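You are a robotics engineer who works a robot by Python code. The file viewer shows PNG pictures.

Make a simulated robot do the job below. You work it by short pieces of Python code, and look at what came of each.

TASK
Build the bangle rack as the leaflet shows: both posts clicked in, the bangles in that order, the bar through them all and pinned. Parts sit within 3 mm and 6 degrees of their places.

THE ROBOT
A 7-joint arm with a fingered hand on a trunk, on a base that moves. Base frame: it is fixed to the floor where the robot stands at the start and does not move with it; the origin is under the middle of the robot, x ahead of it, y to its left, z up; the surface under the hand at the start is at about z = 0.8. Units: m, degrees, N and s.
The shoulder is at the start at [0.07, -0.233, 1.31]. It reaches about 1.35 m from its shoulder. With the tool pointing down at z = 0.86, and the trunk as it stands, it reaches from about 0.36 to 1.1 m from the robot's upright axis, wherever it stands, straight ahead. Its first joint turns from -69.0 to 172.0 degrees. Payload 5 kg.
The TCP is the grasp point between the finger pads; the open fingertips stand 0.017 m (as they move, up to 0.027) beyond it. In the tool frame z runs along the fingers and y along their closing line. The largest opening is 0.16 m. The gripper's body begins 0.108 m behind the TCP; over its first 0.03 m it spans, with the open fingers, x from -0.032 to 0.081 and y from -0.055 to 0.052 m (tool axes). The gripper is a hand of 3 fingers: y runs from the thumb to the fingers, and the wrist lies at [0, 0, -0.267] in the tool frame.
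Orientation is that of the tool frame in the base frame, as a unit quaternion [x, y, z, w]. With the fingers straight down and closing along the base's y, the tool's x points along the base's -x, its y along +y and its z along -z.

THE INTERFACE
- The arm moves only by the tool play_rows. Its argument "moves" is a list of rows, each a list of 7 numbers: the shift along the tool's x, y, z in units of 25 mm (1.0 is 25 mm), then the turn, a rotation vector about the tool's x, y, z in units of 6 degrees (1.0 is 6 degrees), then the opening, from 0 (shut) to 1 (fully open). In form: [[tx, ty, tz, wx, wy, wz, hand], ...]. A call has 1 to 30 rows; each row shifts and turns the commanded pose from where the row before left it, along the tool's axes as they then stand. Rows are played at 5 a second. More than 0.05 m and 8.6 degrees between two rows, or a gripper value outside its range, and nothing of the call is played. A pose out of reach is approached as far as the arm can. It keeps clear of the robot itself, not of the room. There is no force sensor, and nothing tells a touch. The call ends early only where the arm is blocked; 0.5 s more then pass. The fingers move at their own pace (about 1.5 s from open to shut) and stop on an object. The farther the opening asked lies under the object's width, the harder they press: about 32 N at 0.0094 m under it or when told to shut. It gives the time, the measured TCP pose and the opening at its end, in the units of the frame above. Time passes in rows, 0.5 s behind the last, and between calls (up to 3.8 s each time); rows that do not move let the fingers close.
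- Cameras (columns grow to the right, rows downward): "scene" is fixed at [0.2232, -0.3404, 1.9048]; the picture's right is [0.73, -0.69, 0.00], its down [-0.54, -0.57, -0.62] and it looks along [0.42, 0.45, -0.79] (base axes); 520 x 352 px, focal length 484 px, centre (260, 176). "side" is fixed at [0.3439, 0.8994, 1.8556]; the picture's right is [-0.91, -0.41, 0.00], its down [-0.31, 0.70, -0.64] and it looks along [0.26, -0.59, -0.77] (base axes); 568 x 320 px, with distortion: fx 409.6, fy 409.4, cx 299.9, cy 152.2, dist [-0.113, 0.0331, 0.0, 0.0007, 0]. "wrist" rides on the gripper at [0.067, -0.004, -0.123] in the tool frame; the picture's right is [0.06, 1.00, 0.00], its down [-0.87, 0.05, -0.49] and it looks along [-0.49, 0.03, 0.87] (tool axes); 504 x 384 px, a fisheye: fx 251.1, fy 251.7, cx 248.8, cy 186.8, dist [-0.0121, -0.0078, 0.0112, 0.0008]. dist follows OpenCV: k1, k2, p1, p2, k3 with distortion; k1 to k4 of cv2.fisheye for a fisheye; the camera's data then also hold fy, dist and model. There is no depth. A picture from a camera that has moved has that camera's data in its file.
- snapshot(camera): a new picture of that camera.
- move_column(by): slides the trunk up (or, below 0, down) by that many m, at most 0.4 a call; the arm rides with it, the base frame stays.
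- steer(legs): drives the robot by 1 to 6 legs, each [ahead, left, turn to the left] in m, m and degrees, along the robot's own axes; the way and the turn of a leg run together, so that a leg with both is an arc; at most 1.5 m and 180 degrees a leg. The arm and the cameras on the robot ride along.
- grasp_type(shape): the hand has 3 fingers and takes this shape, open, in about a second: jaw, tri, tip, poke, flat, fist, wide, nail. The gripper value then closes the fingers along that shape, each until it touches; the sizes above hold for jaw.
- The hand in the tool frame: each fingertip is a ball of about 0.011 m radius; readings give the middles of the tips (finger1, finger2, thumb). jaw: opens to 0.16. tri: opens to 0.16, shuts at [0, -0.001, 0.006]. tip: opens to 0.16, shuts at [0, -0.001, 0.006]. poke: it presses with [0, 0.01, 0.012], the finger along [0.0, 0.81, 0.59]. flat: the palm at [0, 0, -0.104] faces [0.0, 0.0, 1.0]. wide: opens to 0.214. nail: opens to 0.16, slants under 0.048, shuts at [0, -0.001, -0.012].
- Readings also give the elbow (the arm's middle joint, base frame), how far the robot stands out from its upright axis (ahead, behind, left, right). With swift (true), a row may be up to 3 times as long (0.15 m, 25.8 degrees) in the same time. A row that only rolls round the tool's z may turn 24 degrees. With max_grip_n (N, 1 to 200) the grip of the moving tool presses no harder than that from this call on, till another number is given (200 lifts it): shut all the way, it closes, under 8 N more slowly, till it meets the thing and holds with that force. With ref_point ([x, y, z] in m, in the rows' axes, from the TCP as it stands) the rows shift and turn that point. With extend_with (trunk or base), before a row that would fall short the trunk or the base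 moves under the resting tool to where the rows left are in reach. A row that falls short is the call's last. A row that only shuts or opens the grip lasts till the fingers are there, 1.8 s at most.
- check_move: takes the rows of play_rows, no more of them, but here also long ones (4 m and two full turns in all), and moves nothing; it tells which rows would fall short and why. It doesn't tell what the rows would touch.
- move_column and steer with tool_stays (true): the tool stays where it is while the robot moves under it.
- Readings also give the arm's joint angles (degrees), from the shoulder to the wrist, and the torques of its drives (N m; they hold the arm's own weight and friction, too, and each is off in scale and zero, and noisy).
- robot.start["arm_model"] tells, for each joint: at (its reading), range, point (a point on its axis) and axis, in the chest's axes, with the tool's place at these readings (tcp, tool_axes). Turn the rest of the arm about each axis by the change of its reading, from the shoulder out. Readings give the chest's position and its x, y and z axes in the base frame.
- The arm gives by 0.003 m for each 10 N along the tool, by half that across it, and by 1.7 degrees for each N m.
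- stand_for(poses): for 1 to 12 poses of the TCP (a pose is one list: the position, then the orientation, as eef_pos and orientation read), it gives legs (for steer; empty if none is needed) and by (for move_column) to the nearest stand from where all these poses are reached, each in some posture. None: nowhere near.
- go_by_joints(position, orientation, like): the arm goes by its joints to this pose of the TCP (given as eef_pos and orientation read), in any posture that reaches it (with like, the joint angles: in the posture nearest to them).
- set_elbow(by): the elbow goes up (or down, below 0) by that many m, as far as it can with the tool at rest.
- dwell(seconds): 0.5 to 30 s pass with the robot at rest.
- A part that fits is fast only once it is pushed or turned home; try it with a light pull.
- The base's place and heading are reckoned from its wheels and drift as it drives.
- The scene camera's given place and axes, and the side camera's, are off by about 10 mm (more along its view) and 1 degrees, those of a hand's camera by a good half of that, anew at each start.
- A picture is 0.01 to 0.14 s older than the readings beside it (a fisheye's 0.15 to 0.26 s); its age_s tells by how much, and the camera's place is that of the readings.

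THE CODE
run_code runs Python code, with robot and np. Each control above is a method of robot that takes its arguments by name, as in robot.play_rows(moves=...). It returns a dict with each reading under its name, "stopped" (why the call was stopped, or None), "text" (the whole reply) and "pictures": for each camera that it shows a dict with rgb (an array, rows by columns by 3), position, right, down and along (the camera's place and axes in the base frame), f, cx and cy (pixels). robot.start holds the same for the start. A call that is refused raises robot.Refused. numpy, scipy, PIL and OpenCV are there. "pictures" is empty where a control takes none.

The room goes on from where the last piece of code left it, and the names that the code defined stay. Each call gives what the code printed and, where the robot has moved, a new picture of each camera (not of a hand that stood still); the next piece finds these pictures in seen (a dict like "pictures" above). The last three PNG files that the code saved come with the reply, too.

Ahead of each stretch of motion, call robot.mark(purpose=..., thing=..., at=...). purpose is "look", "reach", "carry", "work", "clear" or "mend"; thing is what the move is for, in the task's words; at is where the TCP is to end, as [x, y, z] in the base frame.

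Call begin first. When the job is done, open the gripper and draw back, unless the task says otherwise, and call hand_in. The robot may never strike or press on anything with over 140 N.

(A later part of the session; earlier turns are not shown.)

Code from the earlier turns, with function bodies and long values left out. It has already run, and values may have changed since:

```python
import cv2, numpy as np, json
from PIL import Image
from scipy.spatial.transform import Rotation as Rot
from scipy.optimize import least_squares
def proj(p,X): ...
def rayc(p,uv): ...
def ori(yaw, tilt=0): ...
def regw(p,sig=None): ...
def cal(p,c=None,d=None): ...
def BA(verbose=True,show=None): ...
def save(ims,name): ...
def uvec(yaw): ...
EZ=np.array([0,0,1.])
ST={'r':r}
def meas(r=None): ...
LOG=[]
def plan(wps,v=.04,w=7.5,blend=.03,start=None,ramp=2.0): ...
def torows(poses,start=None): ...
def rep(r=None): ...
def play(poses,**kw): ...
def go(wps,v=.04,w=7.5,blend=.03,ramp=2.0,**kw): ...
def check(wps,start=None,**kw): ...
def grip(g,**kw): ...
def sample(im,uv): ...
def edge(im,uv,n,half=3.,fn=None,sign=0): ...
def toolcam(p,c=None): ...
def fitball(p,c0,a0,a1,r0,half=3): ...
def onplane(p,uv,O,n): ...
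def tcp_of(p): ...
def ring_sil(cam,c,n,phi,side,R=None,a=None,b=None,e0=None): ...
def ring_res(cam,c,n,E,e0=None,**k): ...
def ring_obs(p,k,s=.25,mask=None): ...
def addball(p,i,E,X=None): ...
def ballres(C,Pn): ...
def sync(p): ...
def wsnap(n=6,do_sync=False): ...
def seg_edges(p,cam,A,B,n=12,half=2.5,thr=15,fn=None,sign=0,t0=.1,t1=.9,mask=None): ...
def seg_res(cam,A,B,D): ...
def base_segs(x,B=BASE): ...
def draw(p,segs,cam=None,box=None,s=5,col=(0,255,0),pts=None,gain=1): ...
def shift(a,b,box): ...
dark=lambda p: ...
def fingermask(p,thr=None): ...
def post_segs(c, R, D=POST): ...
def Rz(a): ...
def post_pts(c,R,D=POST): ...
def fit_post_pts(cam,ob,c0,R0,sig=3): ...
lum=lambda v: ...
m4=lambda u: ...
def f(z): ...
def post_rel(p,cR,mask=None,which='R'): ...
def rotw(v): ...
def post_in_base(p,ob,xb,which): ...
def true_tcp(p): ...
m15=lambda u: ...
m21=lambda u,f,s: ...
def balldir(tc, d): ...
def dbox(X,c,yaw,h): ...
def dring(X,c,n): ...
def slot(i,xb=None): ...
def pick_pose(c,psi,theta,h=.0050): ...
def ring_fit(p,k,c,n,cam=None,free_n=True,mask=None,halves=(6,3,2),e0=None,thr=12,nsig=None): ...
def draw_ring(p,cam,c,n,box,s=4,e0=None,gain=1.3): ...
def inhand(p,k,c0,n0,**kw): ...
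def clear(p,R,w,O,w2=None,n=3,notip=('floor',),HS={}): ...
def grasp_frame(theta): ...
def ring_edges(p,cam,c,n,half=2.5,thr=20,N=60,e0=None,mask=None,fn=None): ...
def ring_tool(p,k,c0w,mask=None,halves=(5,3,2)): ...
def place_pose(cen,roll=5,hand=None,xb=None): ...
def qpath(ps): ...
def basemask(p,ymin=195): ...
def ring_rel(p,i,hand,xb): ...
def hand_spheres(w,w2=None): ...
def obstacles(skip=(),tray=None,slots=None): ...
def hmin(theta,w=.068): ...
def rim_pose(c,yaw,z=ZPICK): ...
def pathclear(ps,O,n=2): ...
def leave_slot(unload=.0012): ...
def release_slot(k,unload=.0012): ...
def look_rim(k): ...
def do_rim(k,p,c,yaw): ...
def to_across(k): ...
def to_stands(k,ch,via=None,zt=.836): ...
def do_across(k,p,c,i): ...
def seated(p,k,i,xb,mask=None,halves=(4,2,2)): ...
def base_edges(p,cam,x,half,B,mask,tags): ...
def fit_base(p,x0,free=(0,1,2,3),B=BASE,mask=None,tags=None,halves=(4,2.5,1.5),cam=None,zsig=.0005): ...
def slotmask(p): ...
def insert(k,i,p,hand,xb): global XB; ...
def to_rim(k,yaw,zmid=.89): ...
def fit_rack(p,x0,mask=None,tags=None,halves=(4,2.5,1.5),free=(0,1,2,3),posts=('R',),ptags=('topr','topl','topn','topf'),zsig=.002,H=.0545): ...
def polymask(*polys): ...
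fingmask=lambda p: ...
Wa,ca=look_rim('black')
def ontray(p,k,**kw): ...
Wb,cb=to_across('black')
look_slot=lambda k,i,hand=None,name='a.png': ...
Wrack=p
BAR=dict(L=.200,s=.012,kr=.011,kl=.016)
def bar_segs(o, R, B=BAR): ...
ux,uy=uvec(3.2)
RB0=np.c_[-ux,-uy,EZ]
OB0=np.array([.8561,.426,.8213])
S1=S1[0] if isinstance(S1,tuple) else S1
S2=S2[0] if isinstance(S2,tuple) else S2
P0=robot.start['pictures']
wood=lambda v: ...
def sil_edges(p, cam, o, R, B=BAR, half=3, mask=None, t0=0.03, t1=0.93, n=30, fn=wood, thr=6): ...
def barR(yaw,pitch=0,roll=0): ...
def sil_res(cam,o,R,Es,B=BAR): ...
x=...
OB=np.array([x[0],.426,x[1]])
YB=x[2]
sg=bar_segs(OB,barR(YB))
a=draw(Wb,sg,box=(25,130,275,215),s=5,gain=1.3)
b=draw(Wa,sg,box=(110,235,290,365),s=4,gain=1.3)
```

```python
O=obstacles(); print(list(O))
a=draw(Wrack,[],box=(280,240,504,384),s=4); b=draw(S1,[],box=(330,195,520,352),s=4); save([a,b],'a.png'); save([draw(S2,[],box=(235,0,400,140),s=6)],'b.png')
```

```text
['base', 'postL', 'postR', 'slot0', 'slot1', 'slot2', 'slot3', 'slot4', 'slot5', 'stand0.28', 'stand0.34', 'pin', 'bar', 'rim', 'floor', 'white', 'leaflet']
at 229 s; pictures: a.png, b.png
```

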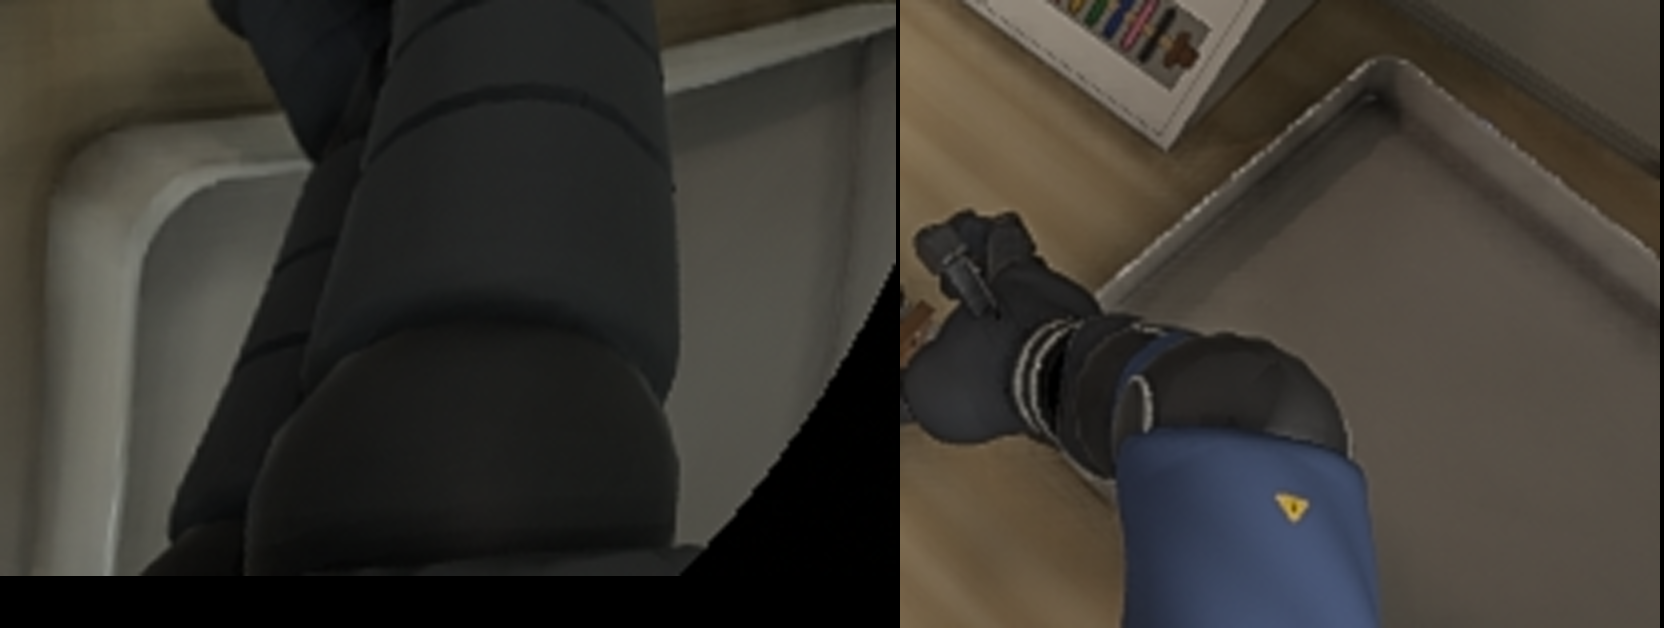

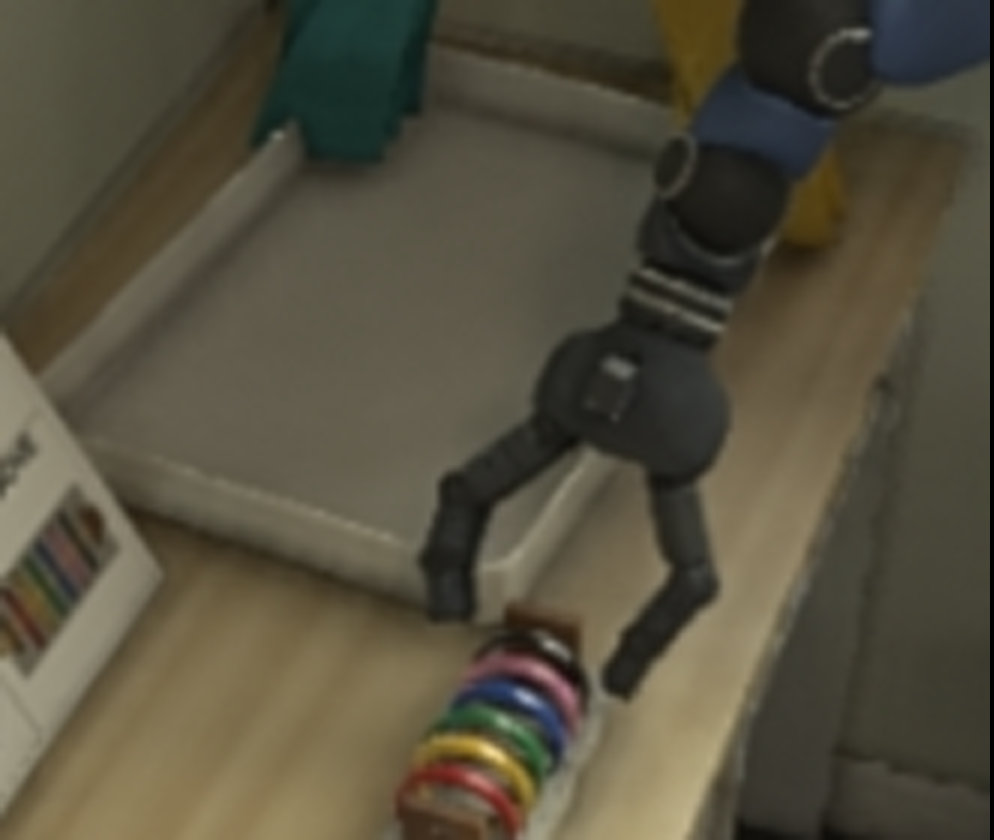

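```python
c=cal(Wrack)
for u,z in(((292,300),.80),((292,340),.80),((291.5,380),.80)): print('foot',onplane(c,u,[0,0,z],EZ))
for u in((313.5,305),(311,340),(308,380)): print('top',[onplane(c,u,[0,0,z],EZ)[0].round(4).tolist() for z in(.843,.849,.855)])
def jaw_spheres(w,w1=None,w2=None):
    out=[]
    for nm,x,r,yb,ww,s in(('f1',.015,.0098,.045,w if w1 is None else w1,1),('f2',-.015,.0098,.045,w if w2 is None else w2,1),('th',0,.011,-.043,w,-1)):
        y=ww/2+.011; a=np.radians(np.interp(ww,[0,.04,.08,.16],[47,38,26,-13]))
        J=[np.array([x,s*y,.0057]),np.array([x,s*(y+.029*np.sin(a)),.0057-.029*np.cos(a)]),np.array([x,s*np.interp(ww,[0,.08,.16],[.056,.068,.07]),-.055]),np.array([x,yb,-.115])]
        out.append((nm+'tip',J[0],r))
        for k in range(3):
            for t in np.linspace(0,1,7)[1:]: out.append((nm,J[k]+(J[k+1]-J[k])*t,r+.0002+.0012*k))
    nm,C,r=hand_spheres(w); out+=[(a,b,c) for a,b,c in zip(nm,C,r) if a in('palm','cam','wrist')]
    return [o[0] for o in out],np.array([o[1] for o in out]),np.array([o[2] for o in out])
def jclear(p,R,w,O,n=3,**kw):
    nm,C,r=jaw_spheres(w,**kw); X=p+C@R.T; res=[]
    for k,f in O.items():
        d=f(X)-r; i=np.argmin(d); res.append((round(float(d[i])*1000,1),k,nm[i]))
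    return sorted(res)[:n]
O=obstacles()
Rk=ori(YB-90); pk=np.r_[OB[:2]+uvec(YB)[1][:2]*.002,.825]
print(jclear(pk,Rk,.036,O,5))
p0=ST['p']
ps=plan([(np.r_[p0[:2],.93],None,None,.03),(np.r_[pk[:2],.90],Rk,.04/.16,.048),(pk+EZ*.024,None,None,.025)],start=(ST['p'],ST['R'],1.),blend=.04,w=8.3)
print(len(ps),sorted(jclear(p_,R_,g*.16,O,1)[0] for p_,R_,g in ps)[:3]); print(qpath(ps)[[0,len(ps)//2,-1]].round(1)); print(robot.check_move(moves=torows(ps))['text'])
```

```text
foot [[ 0.7493 -0.1598  0.8   ]]
foot [[ 0.7487 -0.2011  0.8   ]]
foot [[ 0.7484 -0.2494  0.8   ]]
top [[0.753, -0.1532, 0.843], [0.7506, -0.1512, 0.849], [0.7482, -0.1491, 0.855]]
top [[0.7511, -0.1828, 0.843], [0.7488, -0.1797, 0.849], [0.7464, -0.1766, 0.855]]
top [[0.7495, -0.2221, 0.843], [0.7473, -0.2176, 0.849], [0.745, -0.2132, 0.855]]
[(-2.7, 'rim', 'f2tip'), (3.3, 'floor', 'thtip'), (7.0, 'bar', 'thtip'), (15.1, 'pin', 'th'), (65.5, 'stand0.34', 'th')]
16 [(11.8, 'bar', 'thtip'), (15.4, 'bar', 'thtip'), (24.1, 'postL', 'thtip')]
[[  90.1   69.  -108.4  108.7  -41.    20.1  136.6    0. ]
 [  96.    27.8 -106.    96.9  -60.9    7.3  157.9    0. ]
 [  94.    -5.2 -113.8   62.3  -70.1   14.6  153.3    0. ]]
every row is in reach
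fingertips at the last pose, as now bent (base frame): [[0.907, 0.447, 0.841], [0.912, 0.417, 0.841], [0.802, 0.421, 0.843]]
at 229 s; pictures: scene, wrist, side
```

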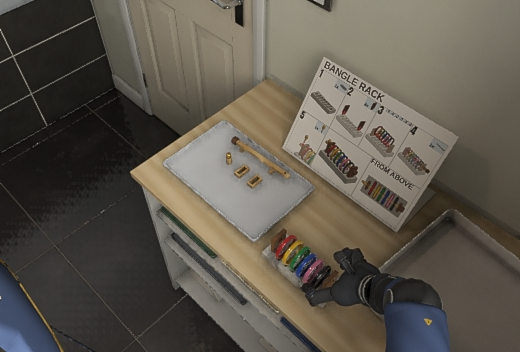

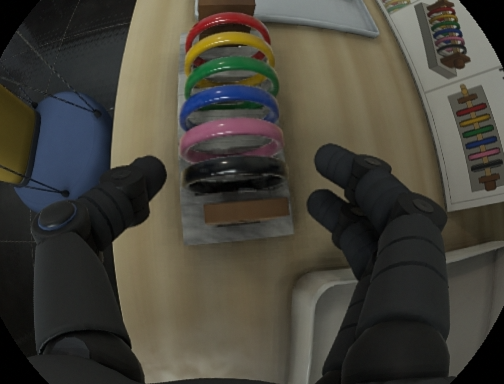

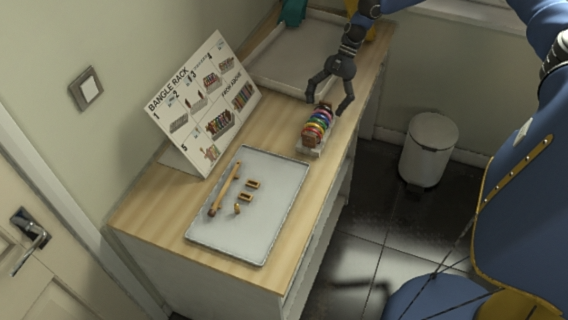

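```python
robot.mark(purpose='reach',thing='bar',at=pk.tolist())
r=robot.grasp_type(shape='jaw'); ST['r']=r; ST['g']=1.0; rep(r)
p0=ST['p']
ps=plan([(np.r_[p0[:2],.93],None,.8,.03),(np.r_[pk[:2]+[-.002,0],.90],Rk,.034/.16,.048),(pk+[-.002,0,.026],None,None,.025)],blend=.04,w=8.3)
print(sorted(jclear(p_,R_,g*.16,O,1)[0] for p_,R_,g in ps)[:3])
play(ps,max_grip_n=20)
Wk=wsnap()
sg=bar_segs(OB,barR(YB)); save([draw(Wk,sg,box=(170,90,330,384),s=3,gain=1.2),draw(Wk,[],box=(190,110,320,260),s=6,gain=1.2)],'a.png')
```

```text
t 229.7 tcp [ 0.6987 -0.0672  0.8793] err mm [-0.  -1.3 -1.3] deg [-0.16 -0.08 -0.14] w 0.1581 stop None
   q [90.4, 69.4, -108.8, 109.7, -40.8, 19.1, 136.8] tq [36.78, 1.03, 12.56, 5.95, 1.92, 0.1, 0.0] tips [[0.0145, 0.0888, 0.0055], [-0.0148, 0.089, 0.0071], [-0.0002, -0.0897, 0.0055]] chest z 1.3087
[(9.5, 'bar', 'f1tip'), (14.1, 'bar', 'f1tip'), (23.5, 'slot0', 'thtip')]
t 233.4 tcp [0.8542 0.427  0.8501] err mm [ 0.2 -1.  -0.9] deg [-0.24 -0.09  0.01] w 0.0353 stop None
   q [92.8, -3.7, -109.1, 63.7, -73.8, 10.5, 152.5] tq [61.76, 2.14, 9.32, 1.16, -0.06, -0.56, 0.01] tips [[0.0153, 0.028, 0.0061], [-0.0148, 0.0276, 0.0057], [-0.0001, -0.0291, 0.0056]] chest z 1.307
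  cam-tcp [0.855  0.4258 0.8492] err [ 1.  -2.1 -1.8] [-0.17 -0.23  0.17]
at 233 s; pictures: scene, wrist, side, a.png
```

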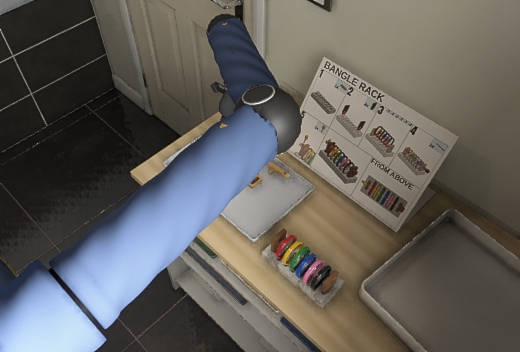

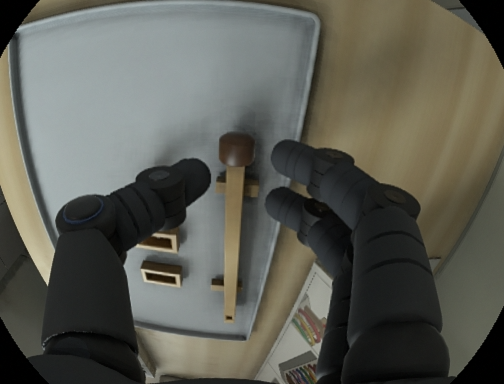

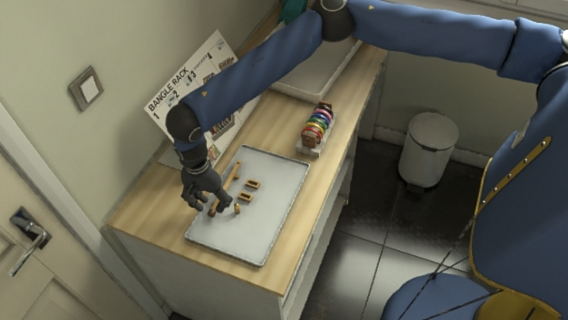

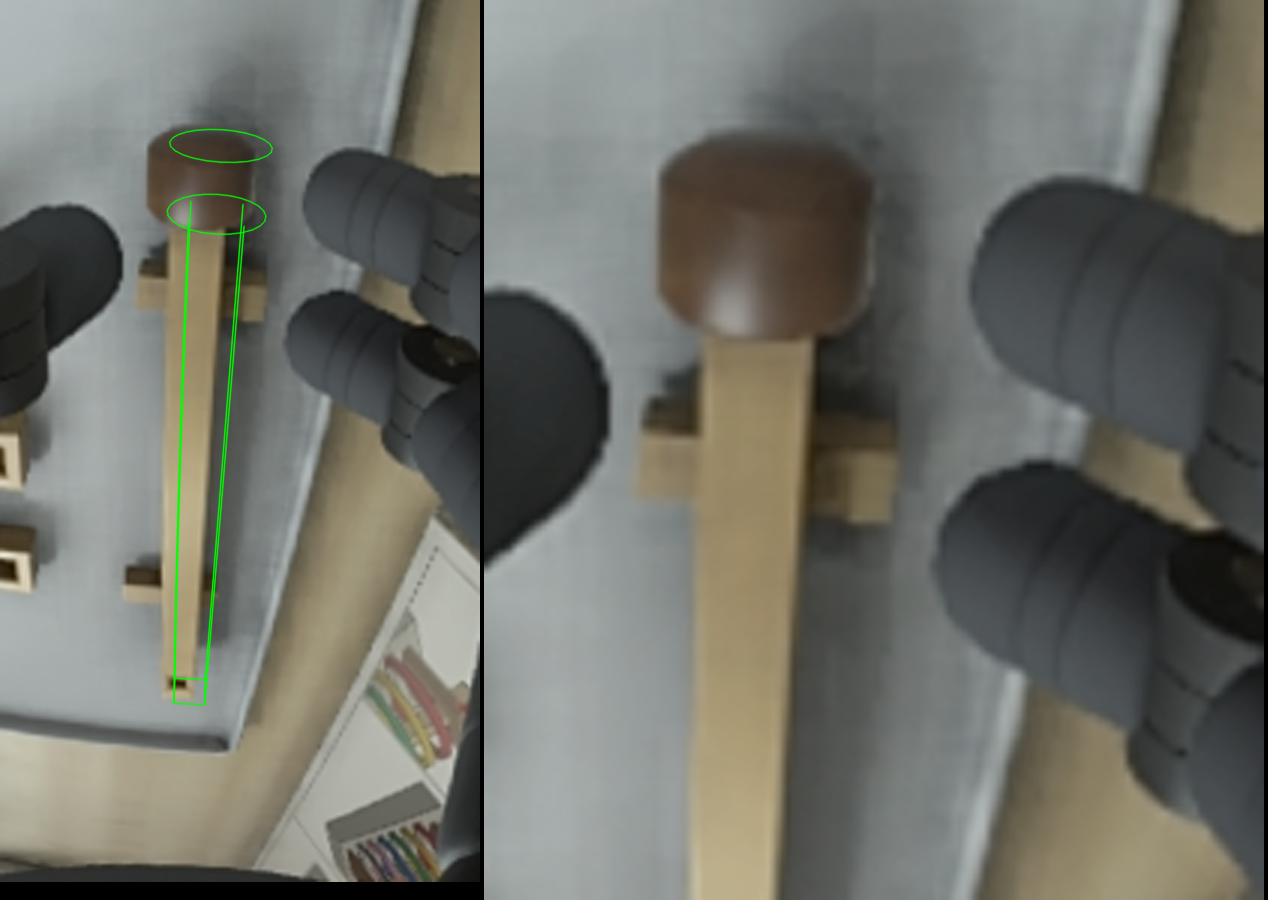

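```python
c=cal(Wk)
def knob_out(cam,o,R,B,n=72):
    t=np.linspace(0,2*np.pi,n,endpoint=False); X=np.vstack([o+np.c_[B['kr']*np.cos(t),0*t+b,B['kr']*np.sin(t)]@R.T for b in(0,-B['kl'])])
    U=proj(cam,X); return U[cv2.convexHull(U.astype(np.float32),returnPoints=False)[:,0]]
def poly_dist(P,E):
    A=P; Bv=np.roll(P,-1,0)-P; t=np.clip(((E[:,None]-A)*Bv).sum(2)/(Bv**2).sum(1),0,1); d=np.linalg.norm(E[:,None]-A-t[...,None]*Bv,axis=2).min(1)
    return d*np.array([-1 if cv2.pointPolygonTest(P.astype(np.float32),tuple(map(float,e)),False)>0 else 1 for e in E])
def knob_edges(p,cam,o,R,B,half=3,mask=None,n=48,thr=8):
    P=knob_out(cam,o,R,B); P=np.vstack([P,P[:1]]); s=np.r_[0,np.cumsum(np.linalg.norm(np.diff(P,axis=0),axis=1))]; f=lambda x:np.array([np.interp(x%s[-1],s,P[:,i]) for i in(0,1)]); cen=P.mean(0); E=[]
    for x in np.linspace(0,s[-1],n,endpoint=False):
        u=f(x); d=f(x+.5)-f(x-.5); d/=np.linalg.norm(d); m=np.array([d[1],-d[0]]); m*=np.sign(m@(u-cen))
        if mask is not None and mask(u): continue
        e,g=edge(p['rgb'],u,m,half,fn=lambda v:v[...,1],sign=1)
        if e is not None and g>thr: E.append(e)
    return np.array(E)
x=np.array([.8517,.428,.819,6.3,.012,.012,.015])
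for half in(4,2.5,1.5):
    B=dict(L=.2,s=x[4],kr=x[5],kl=x[6]); o=x[:3]; R=barR(x[3])
    Es=sil_edges(Wk,c,o,R,B,half=half,t0=.05,t1=.85,n=50,fn=lambda v:v[...,0]-v[...,2],mask=lambda u:175<u[1]<199 or 276<u[1]<293); Ek=knob_edges(Wk,c,o,R,B,half)
    def f(x):
        B=dict(L=.2,s=x[4],kr=x[5],kl=x[6]); return np.r_[sil_res(c,x[:3],barR(x[3]),Es,B),poly_dist(knob_out(c,x[:3],barR(x[3]),B),Ek),(x[2]-.819)/.0001]
    s=least_squares(f,x,loss='soft_l1',f_scale=.3,x_scale=[.001]*3+[.3]+[.001]*3); x=s.x; print(x,np.median(np.abs(s.fun)),len(s.fun))
B=dict(L=.2,s=x[4],kr=x[5],kl=x[6]); sg=bar_segs(x[:3],barR(x[3]),B); pts=np.vstack([Ek]+[e[2] for e in Es])
save([draw(Wk,sg,box=(205,120,275,230),s=8,gain=1.2,pts=pts),draw(Wk,[],box=(205,265,255,335),s=12,gain=1.2)],'a.png')
for nm,u,z in(('supL',(215.5,182),.813),('supR',(258.7,184.5),.813),('supL2',(215.5,193),.813),('supR2',(258.3,196.5),.813),('rim in',(297,140),.815),('rim out',(302,140),.815),('rim in',(281,205),.815)): print(nm,onplane(c,u,[0,0,z],EZ))
```

```text
[0.852  0.4265 0.819  6.0034 0.012  0.0112 0.0153] 0.11387069324124925 119
[0.852  0.4265 0.819  5.9992 0.012  0.0112 0.0153] 0.11763855860801728 118
[0.8519 0.4266 0.819  6.0077 0.012  0.0112 0.0153] 0.1191704337690743 116
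supL [[0.8405 0.4041 0.813 ]]
supR [[0.8717 0.4073 0.813 ]]
supL2 [[0.8415 0.3949 0.813 ]]
supR2 [[0.8734 0.3972 0.813 ]]
rim in [[0.8902 0.4459 0.815 ]]
rim out [[0.8935 0.4466 0.815 ]]
rim in [[0.8915 0.3938 0.815 ]]
at 233 s; pictures: a.png
```

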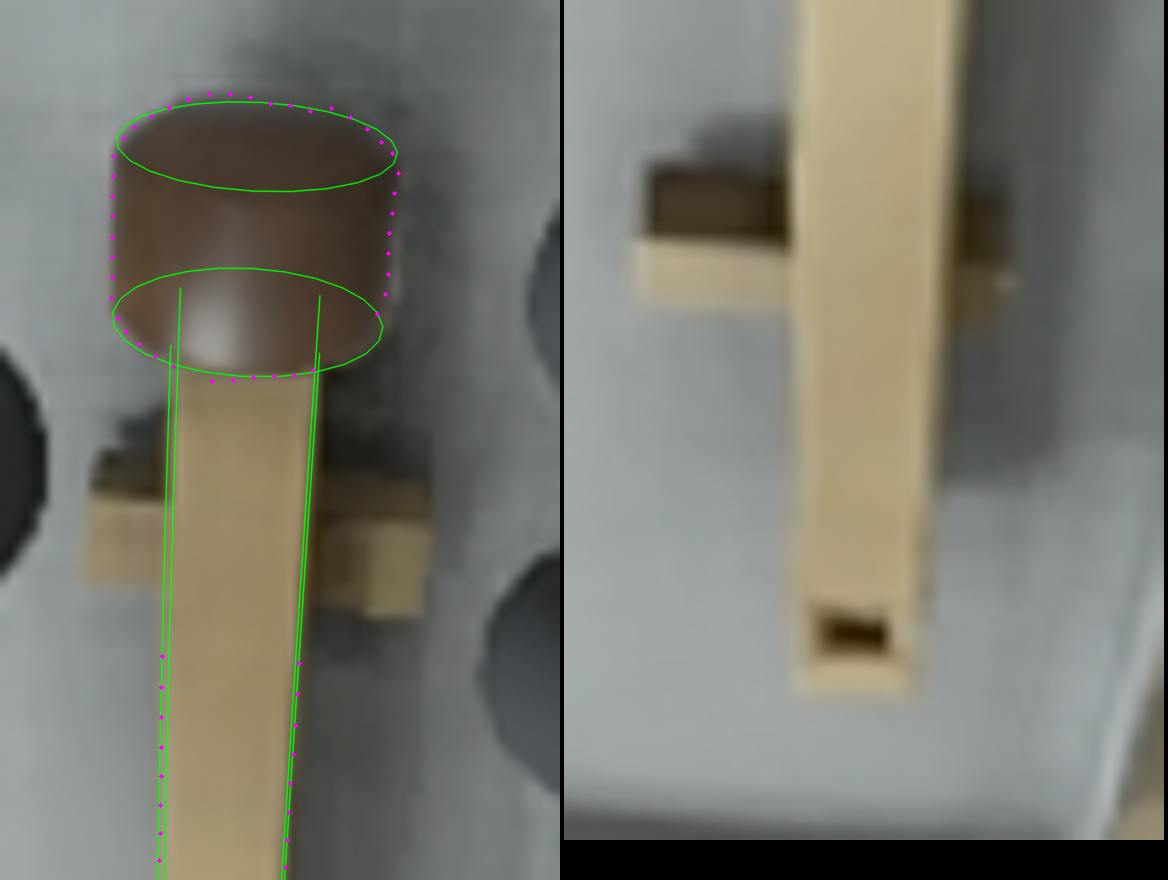

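```python
for p_,R_,r in LOG[:40]:
    print(round(r['time'],1),r.get('shape'),round(r['gripper_width'],4),np.round(np.array(r['fingertips'])*1000,1).tolist(),np.round(p_,3))
```

```text
5.1 jaw 0.028 [[14.9, 22.3, 5.4], [-14.7, 22.1, 6.0], [-0.3, -26.8, 4.3]] [0.796 0.279 0.905]
6.5 jaw 0.0237 [[14.9, 22.3, 5.4], [-14.7, 22.1, 6.0], [0.5, -24.4, 4.9]] [0.797 0.285 0.871]
7.9 jaw 0.0068 [[15.0, 12.7, 6.3], [-14.8, 13.0, 5.4], [-0.1, -13.2, 3.8]] [0.797 0.285 0.871]
12.1 jaw 0.0042 [[14.7, 6.9, 2.9], [-14.6, 6.4, 3.8], [-0.3, -5.1, 1.0]] [ 0.704 -0.084  0.908]
13.1 jaw 0.0042 [[14.7, 6.9, 2.9], [-14.6, 6.4, 3.8], [-0.3, -5.1, 1.0]] [ 0.704 -0.08   0.908]
14.0 jaw 0.0042 [[14.7, 6.9, 2.9], [-14.6, 6.4, 3.8], [-0.3, -5.1, 1.0]] [ 0.704 -0.08   0.907]
15.5 jaw 0.0042 [[14.7, 6.9, 2.9], [-14.6, 6.4, 3.8], [-0.3, -5.1, 1.0]] [ 0.705 -0.08   0.902]
17.7 jaw 0.0036 [[14.7, 5.7, 2.7], [-14.6, 6.4, 3.8], [-0.3, -5.1, 1.0]] [ 0.705 -0.081  0.892]
19.0 jaw 0.0039 [[14.7, 5.7, 2.7], [-14.6, 6.4, 3.8], [-0.3, -5.1, 1.0]] [ 0.705 -0.081  0.885]
20.4 jaw 0.0047 [[14.7, 5.7, 2.7], [-14.7, 7.9, 2.9], [0.0, -5.7, 1.9]] [ 0.705 -0.081  0.879]
22.0 jaw 0.0037 [[14.7, 7.0, 4.7], [-15.2, 7.4, 4.2], [-0.7, -5.1, 0.4]] [ 0.705 -0.081  0.894]
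24.5 jaw 0.0278 [[15.4, 25.2, 5.8], [-15.4, 23.8, 7.2], [-0.5, -25.4, 4.9]] [ 0.705 -0.081  0.894]
28.1 jaw 0.0281 [[15.4, 25.2, 5.8], [-15.4, 23.8, 7.2], [-0.5, -25.4, 4.9]] [0.794 0.338 0.902]
29.6 jaw 0.0235 [[15.2, 21.0, 5.9], [-14.5, 22.8, 5.6], [-0.5, -24.0, 4.5]] [0.794 0.335 0.847]
30.9 jaw 0.0067 [[15.1, 12.6, 6.4], [-15.3, 13.3, 6.7], [-0.5, -14.2, 3.8]] [0.794 0.335 0.847]
32.4 jaw 0.0068 [[15.1, 12.6, 6.4], [-15.3, 13.3, 6.7], [-0.5, -14.2, 3.8]] [0.794 0.335 0.872]
35.1 jaw 0.0068 [[15.1, 12.6, 6.4], [-15.3, 13.3, 6.7], [-0.5, -14.2, 3.8]] [0.694 0.081 0.875]
36.3 jaw 0.0068 [[15.1, 12.6, 6.4], [-15.3, 13.3, 6.7], [-0.5, -14.2, 3.8]] [0.693 0.08  0.865]
38.2 jaw 0.0072 [[15.1, 12.6, 6.4], [-15.3, 13.3, 6.7], [1.2, -12.6, 4.3]] [0.694 0.08  0.852]
39.7 jaw 0.0074 [[14.6, 13.0, 4.6], [-15.3, 13.3, 6.7], [1.2, -12.6, 4.3]] [0.694 0.079 0.842]
41.3 jaw 0.0072 [[15.0, 13.1, 6.1], [-15.3, 13.3, 6.7], [1.2, -12.6, 4.3]] [0.694 0.079 0.855]
45.3 jaw 0.1057 [[15.2, 65.2, 7.7], [-15.5, 65.8, 7.4], [-0.6, -66.9, 5.0]] [0.7   0.14  0.945]
49.0 tip 0.0898 [[15.2, 52.1, 6.7], [-15.1, 52.6, 6.4], [-0.5, -56.7, 5.3]] [0.704 0.374 0.875]
50.5 tip 0.0813 [[15.3, 50.2, 5.5], [-14.5, 52.6, 6.1], [-0.1, -53.0, 4.9]] [0.704 0.375 0.829]
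51.4 tip 0.0813 [[15.3, 50.2, 5.5], [-14.5, 52.6, 6.1], [-0.1, -53.0, 4.9]] [0.704 0.375 0.822]
52.4 tip 0.0729 [[15.3, 50.2, 5.5], [-15.5, 43.9, 6.3], [0.4, -49.1, 5.2]] [0.704 0.375 0.822]
53.9 tip 0.0605 [[14.9, 45.9, 6.9], [-15.4, 39.4, 6.9], [0.3, -40.7, 4.8]] [0.704 0.375 0.827]
55.3 tip 0.0592 [[14.5, 39.9, 6.4], [-15.3, 40.7, 5.6], [-0.3, -42.0, 4.6]] [0.704 0.375 0.847]
57.1 tip 0.0765 [[14.8, 49.6, 6.7], [-15.2, 49.5, 6.9], [-0.5, -50.1, 4.9]] [0.704 0.373 0.829]
58.8 tip 0.068 [[15.6, 45.7, 5.7], [-14.9, 44.9, 5.9], [0.1, -45.4, 5.6]] [0.705 0.374 0.825]
59.7 tip 0.0603 [[14.6, 44.9, 6.2], [-15.0, 33.7, 5.5], [-0.3, -41.5, 4.3]] [0.705 0.374 0.825]
62.0 tip 0.0457 [[14.6, 34.2, 5.0], [-14.9, 30.6, 5.4], [0.0, -33.6, 4.3]] [0.705 0.374 0.837]
65.3 tip 0.1599 [[15.0, 91.2, 6.0], [-15.5, 91.1, 7.1], [-0.5, -92.7, 4.4]] [0.735 0.372 0.885]
68.9 nail 0.0681 [[14.2, 43.6, 2.8], [-14.5, 43.8, 4.6], [-1.1, -46.4, 2.4]] [0.735 0.372 0.873]
70.3 nail 0.024 [[15.4, 20.5, -11.4], [-14.6, 20.8, -12.6], [-0.3, -24.8, -13.4]] [0.738 0.37  0.85 ]
72.1 nail 0.0143 [[14.8, 17.1, -9.8], [-15.1, 18.3, -12.0], [0.3, -19.3, -13.1]] [0.732 0.369 0.806]
72.6 nail 0.0143 [[14.8, 17.1, -9.8], [-15.1, 18.3, -12.0], [0.3, -19.3, -13.1]] [0.732 0.369 0.804]
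73.6 nail 0.0084 [[15.3, 13.8, -11.6], [-14.3, 14.2, -11.9], [0.3, -15.9, -13.9]] [0.732 0.369 0.804]
75.1 nail 0.0078 [[15.3, 13.8, -11.6], [-14.3, 14.2, -11.9], [0.3, -15.9, -13.9]] [0.732 0.369 0.828]
77.0 nail 0.0078 [[15.3, 13.8, -11.6], [-14.3, 14.2, -11.9], [0.3, -15.9, -13.9]] [0.814 0.298 0.817]
at 233 s; pictures: none, as the robot has not moved
```

```python
BAR=dict(L=.2,s=.012,kr=.0112,kl=.0153); OB=x[:3].copy(); YB=x[3]; RB=barR(YB); bdir=RB[:,1]; nf=-RB[:,0]
ST['p'],ST['R']=Wk['tcp'][0].copy(),Wk['tcp'][1].copy()
ALPHA=9.8; Rk=ori(YB-90-ALPHA); pk=OB-bdir*.0025-nf*.0014+EZ*.0077; print(pk)
j0=ST['r']['joint torques'][0]
robot.mark(purpose='reach',thing='bar',at=pk.tolist())
go([(pk+EZ*.014,Rk,.029/.16,.01),(pk,None,None,.007)],blend=.004,w=6)
print('torque change',ST['r']['joint torques'][0]-j0)
def fit_bar_tool(p,o,R,half=(3,2,1.5),mask=None,kmask=None,zsig=.001,free_pitch=False,t1=.85):
    cam=toolcam(p); x=np.r_[o,0,0]
    RR=lambda x:R@Rot.from_rotvec([x[4],0,x[3]]).as_matrix()
    for h in half:
        Es=sil_edges(p,cam,x[:3],RR(x),BAR,half=h,t0=.04,t1=t1,n=60,fn=lambda v:v[...,0]-v[...,2],mask=mask); Ek=knob_edges(p,cam,x[:3],RR(x),BAR,h,mask=kmask)
        f=lambda x:np.r_[sil_res(cam,x[:3],RR(x),Es,BAR),poly_dist(knob_out(cam,x[:3],RR(x),BAR),Ek) if len(Ek) else [],(x[2]-o[2])/zsig,x[4]/(.02 if free_pitch else .0003),(x[0]-o[0])/.005]
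        s=least_squares(f,x,loss='soft_l1',f_scale=.3,x_scale=[.001]*3+[.005]*2); x=s.x
    fit_bar_tool.pts=np.vstack([Ek.reshape(-1,2)]+[e[2] for e in Es]); R2=RR(x)
    print('bar in tool',np.round(x[:3]*1000,1),'dir',R2[:,1].round(4),'skew',round(np.degrees(np.arctan2(R2[1,1],-R2[0,1])),2),'res',round(float(np.median(np.abs(s.fun))),2),len(s.fun)); return x[:3],R2
Wk2=wsnap(); t,R=Wk2['tcp']; o0=R.T@(OB-t); Rt0=R.T@RB; print('expected',np.round(o0*1000,1))
ot,Rt=fit_bar_tool(Wk2,o0,Rt0,mask=lambda u:200<u[1]<222 or 295<u[1]<312)
save([draw(Wk2,bar_segs(ot,Rt,BAR),cam=toolcam(Wk2),box=(170,120,330,360),s=4,gain=1.3,pts=fit_bar_tool.pts),draw(Wk2,[],box=(180,130,310,250),s=6,gain=1.3)],'a.png')
```

```text
[0.8503 0.4289 0.8267]
t 235.0 tcp [0.8509 0.4294 0.8278] err mm [0.6 0.5 1.1] deg [ 0.01  0.16 -0.26] w 0.0288 stop None
   q [91.0, -3.7, -108.5, 63.2, -73.7, 9.1, 162.2] tq [61.51, 1.12, 9.34, 1.97, -0.02, -0.63, 0.02] tips [[0.0144, 0.0243, 0.0059], [-0.0147, 0.025, 0.0061], [-0.0002, -0.0262, 0.0049]] chest z 1.305
torque change -0.25
  cam-tcp [0.8511 0.428  0.8277] err [ 0.8 -0.9  1. ] [ 0.07  0.13 -0.09]
expected [-1.4  1.   8.7]
bar in tool [-2.5  2.3  8.3] dir [-0.9851  0.1717 -0.0014] skew 9.89 res 0.08 127
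at 235 s; pictures: scene, wrist, side, a.png
```

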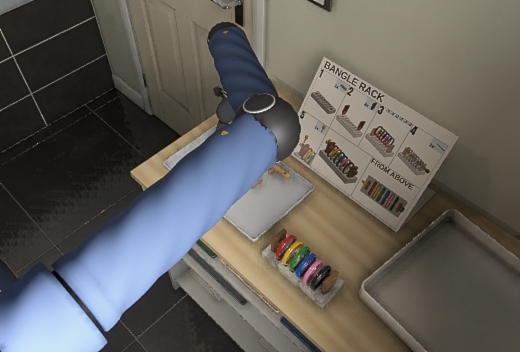

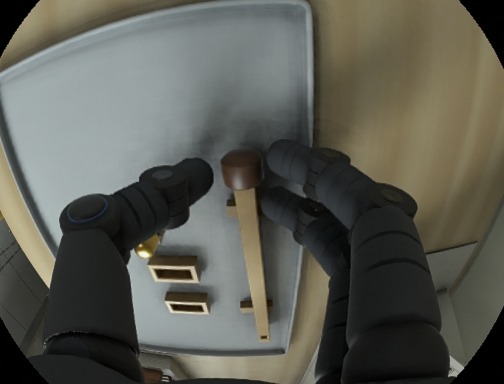

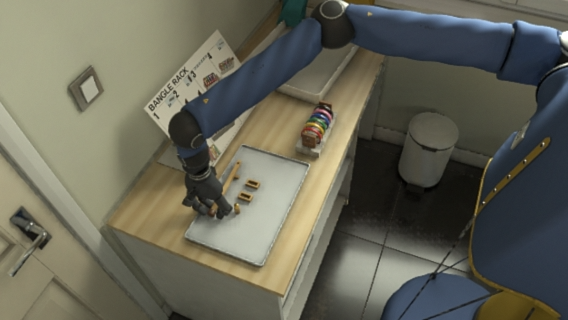

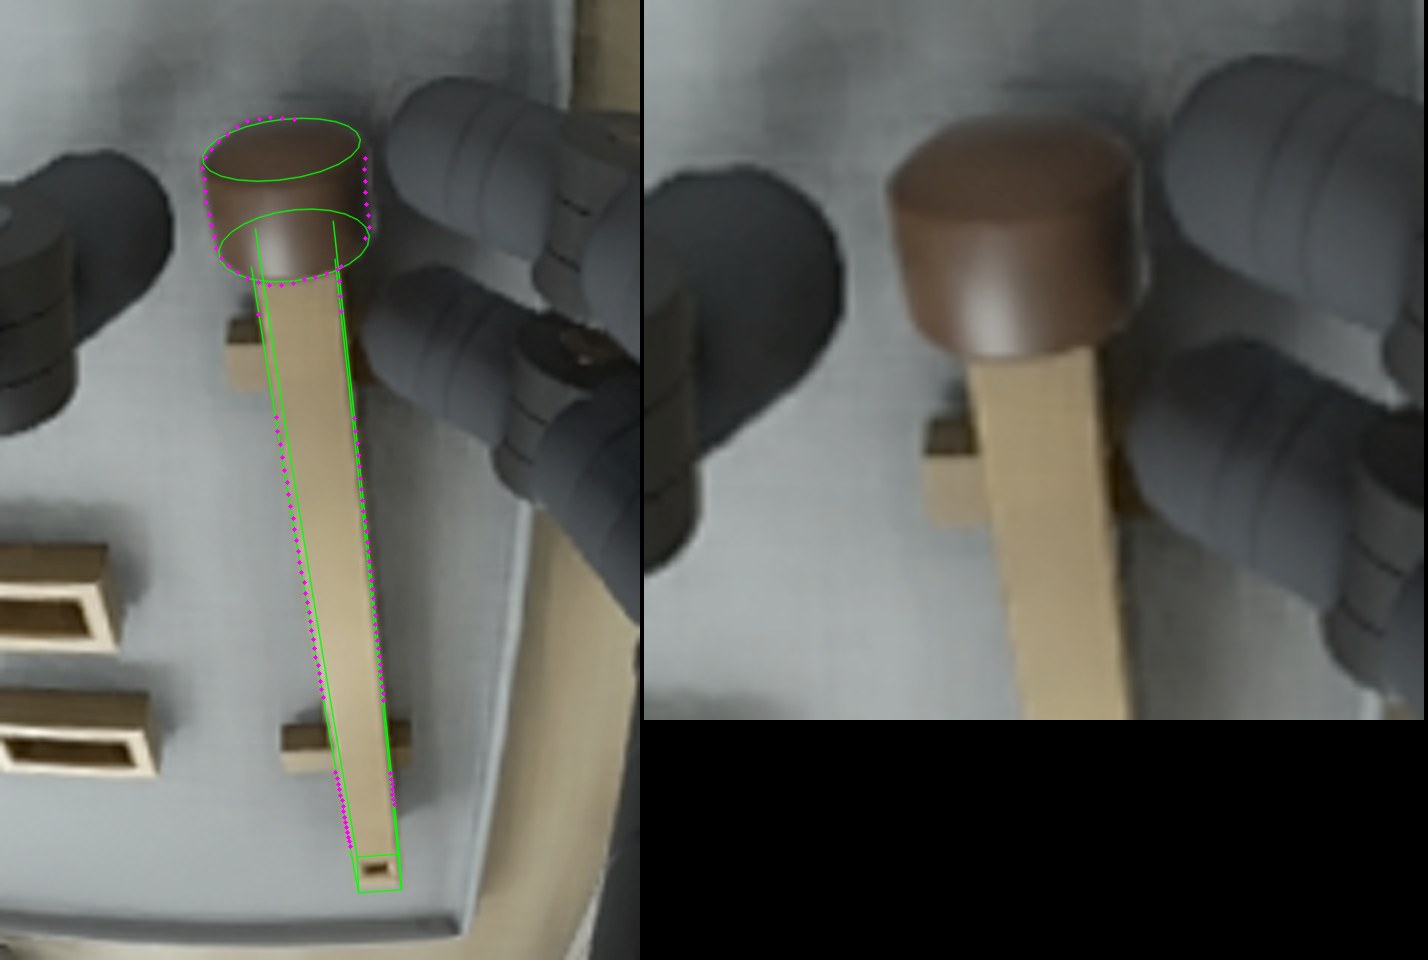

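```python
grip(.004/.16,max_grip_n=20)
Wk3=wsnap()
fm=lambda u:200<u[1]<222 or 295<u[1]<312 or (u[0]>250 and 188<u[1]<225)
ot3,Rt3=fit_bar_tool(Wk3,ot,Rt,half=(5,3,2),mask=fm,kmask=lambda u:150<u[1]<183 and (u[0]<228 or u[0]>256))
save([draw(Wk3,bar_segs(ot3,Rt3,BAR),cam=toolcam(Wk3),box=(170,120,330,360),s=4,gain=1.3,pts=fit_bar_tool.pts),draw(Wk3,[],box=(180,130,310,250),s=6,gain=1.3)],'a.png')
```

```text
t 236.3 tcp [0.8509 0.4294 0.8278] err mm [0.6 0.5 1.1] deg [ 0.01  0.16 -0.26] w 0.0179 stop None
   q [91.0, -3.7, -108.5, 63.2, -73.6, 9.0, 162.2] tq [61.15, 1.36, 9.58, 2.0, -0.1, -0.54, 0.0] tips [[0.0145, 0.0192, 0.0057], [-0.0152, 0.0179, 0.0062], [-0.0009, -0.0192, 0.0042]] chest z 1.3049
  cam-tcp [0.851  0.4281 0.8278] err [ 0.7 -0.8  1.1] [ 0.1   0.11 -0.07]
bar in tool [-3.4  0.9  7.9] dir [-0.9887  0.1496 -0.0013] skew 8.6 res 0.08 102
at 236 s; pictures: scene, wrist, side, a.png
```

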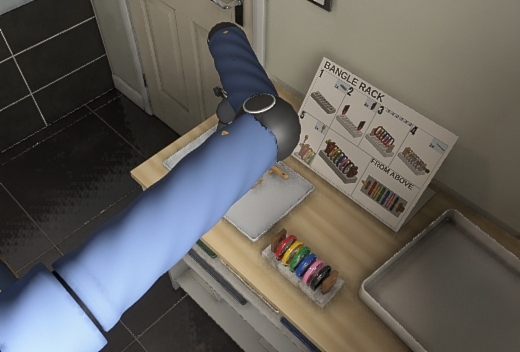

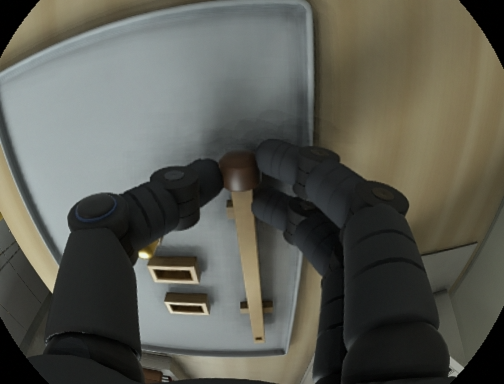

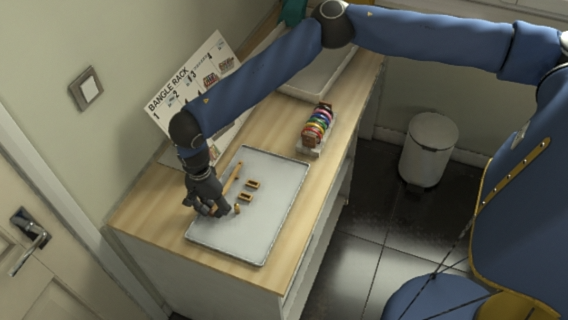

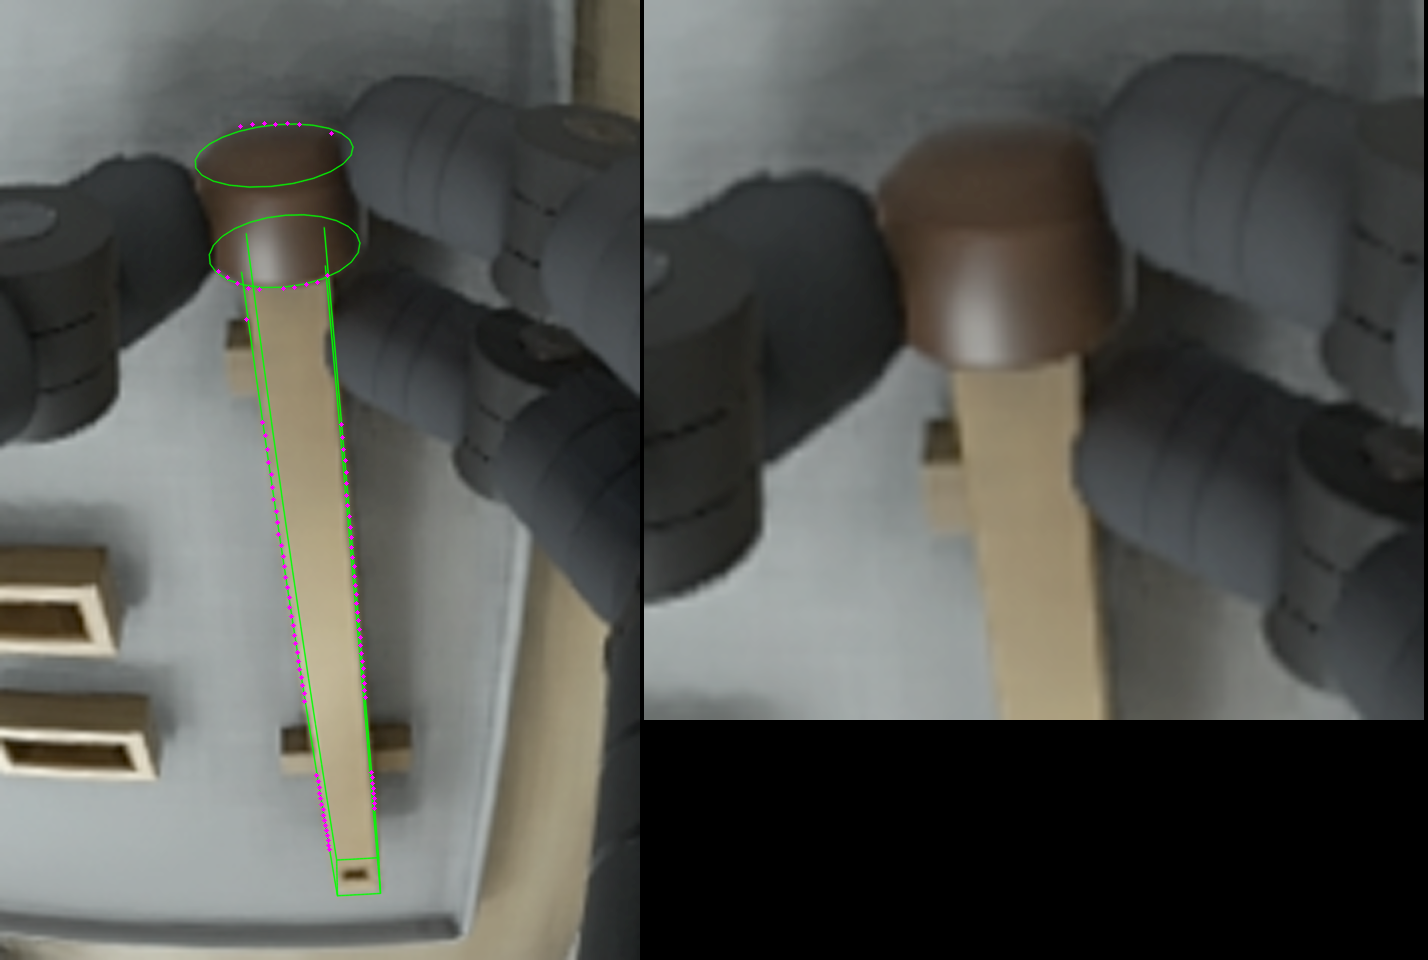

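```python
def hole_px(p,u0,r=5):
    g=p['rgb'].astype(float).mean(2); x0,y0=int(round(u0[0])),int(round(u0[1])); sub=cv2.GaussianBlur(g,(0,0),.8)[y0-r:y0+r+1,x0-3:x0+4]; j=np.unravel_index(np.argmin(sub),sub.shape); y0+=j[0]-r; x0+=j[1]-3
    sub=g[y0-2:y0+3,x0-4:x0+5]; w=np.clip(np.percentile(sub,75)*.9-sub,0,None); yy,xx=np.mgrid[y0-2:y0+3,x0-4:x0+5]; return np.array([(w*xx).sum(),(w*yy).sum()])/w.sum()
tc=toolcam(Wk3); uh=hole_px(Wk3,(258.5,338)); Xh=onplane(tc,uh,ot3+Rt3[:,2]*.006,Rt3[:,2])[0]; HB=(Xh-ot3)@Rt3; print('hole px',uh,'in bar',HB*1000)
uh1=hole_px(Wk,(229.3,317.5)); Xh=onplane(cal(Wk),uh1,OB+EZ*.006,EZ)[0]; print('from above',(Xh-OB)@RB*1000)
def bar_in_hand(p,o,R,mask=None,kmask=lambda u:150<u[1]<183 and (u[0]<228 or u[0]>256),half=(4,2.5,1.5),hole=True,t1=.85):
    cam=toolcam(p); x=np.r_[o,0,0]; RR=lambda x:R@Rot.from_rotvec([x[4],0,x[3]]).as_matrix(); uh=None
    for h in half:
        Es=sil_edges(p,cam,x[:3],RR(x),BAR,half=h,t0=.04,t1=t1,n=60,fn=lambda v:v[...,0]-v[...,2],mask=mask); Ek=knob_edges(p,cam,x[:3],RR(x),BAR,h,mask=kmask)
        if hole: uh=hole_px(p,proj(cam,x[:3]+RR(x)@HB)[0])
        f=lambda x:np.r_[sil_res(cam,x[:3],RR(x),Es,BAR) if Es else [],poly_dist(knob_out(cam,x[:3],RR(x),BAR),Ek) if len(Ek) else [],(x[2]-o[2])/.0004,x[4]/.03,(x[0]-o[0])/.002,3*(proj(cam,x[:3]+RR(x)@HB)[0]-uh) if hole else []]
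        s=least_squares(f,x,loss='soft_l1',f_scale=.3,x_scale=[.001]*3+[.005]*2); x=s.x
    bar_in_hand.pts=np.vstack([Ek.reshape(-1,2)]+[e[2] for e in Es]+([uh[None]] if hole else [])); R2=RR(x)
    print('bar in tool',np.round(x[:3]*1000,1),'skew',round(np.degrees(np.arctan2(R2[1,1],-R2[0,1])),2),'droop',round(np.degrees(R2[2,1]),2),'hole px',uh,'res',round(float(np.median(np.abs(s.fun))),2),len(s.fun)); return x[:3],R2
ST['p'],ST['R']=Wk3['tcp'][0].copy(),Wk3['tcp'][1].copy(); p0=ST['p'].copy()
robot.mark(purpose='carry',thing='bar',at=(p0+EZ*.03).tolist())
play([(p0+EZ*z/1000-nf*z/8000,ST['R'],ST['g']) for z in(3,9,17,25,30)])
Wk4=wsnap(); ot4,Rt4=bar_in_hand(Wk4,ot3,Rt3,mask=lambda u:u[0]>250 and 188<u[1]<225)
save([draw(Wk4,bar_segs(ot4,Rt4,BAR),cam=toolcam(Wk4),box=(170,120,330,360),s=4,gain=1.3,pts=bar_in_hand.pts),draw(Wk4,[],box=(180,130,310,250),s=6,gain=1.3)],'a.png')
```

```text
hole px [258.3195 338.124 ] in bar [  0.2889 186.1184   6.    ]
from above [  0.5982 183.3604   6.    ]
t 237.7 tcp [0.8451 0.4289 0.8579] err mm [-2.2  1.2  0.1] deg [ 0.07  0.04 -0.19] w 0.0175 stop None
   q [92.6, -2.9, -106.8, 65.3, -75.4, 9.3, 163.1] tq [61.07, 1.14, 9.65, 1.31, -0.2, -0.47, -0.05] tips [[0.0145, 0.0192, 0.0057], [-0.0152, 0.0179, 0.0062], [-0.0009, -0.0192, 0.0042]] chest z 1.3049
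  cam-tcp [0.8456 0.4275 0.8576] err [-1.7 -0.2 -0.2] [ 0.04 -0.05 -0.02]
bar in tool [-3.1  1.2  7.9] skew 8.35 droop -0.4 hole px [257.9059 339.0626] res 0.15 133
at 238 s; pictures: scene, wrist, side, a.png
```

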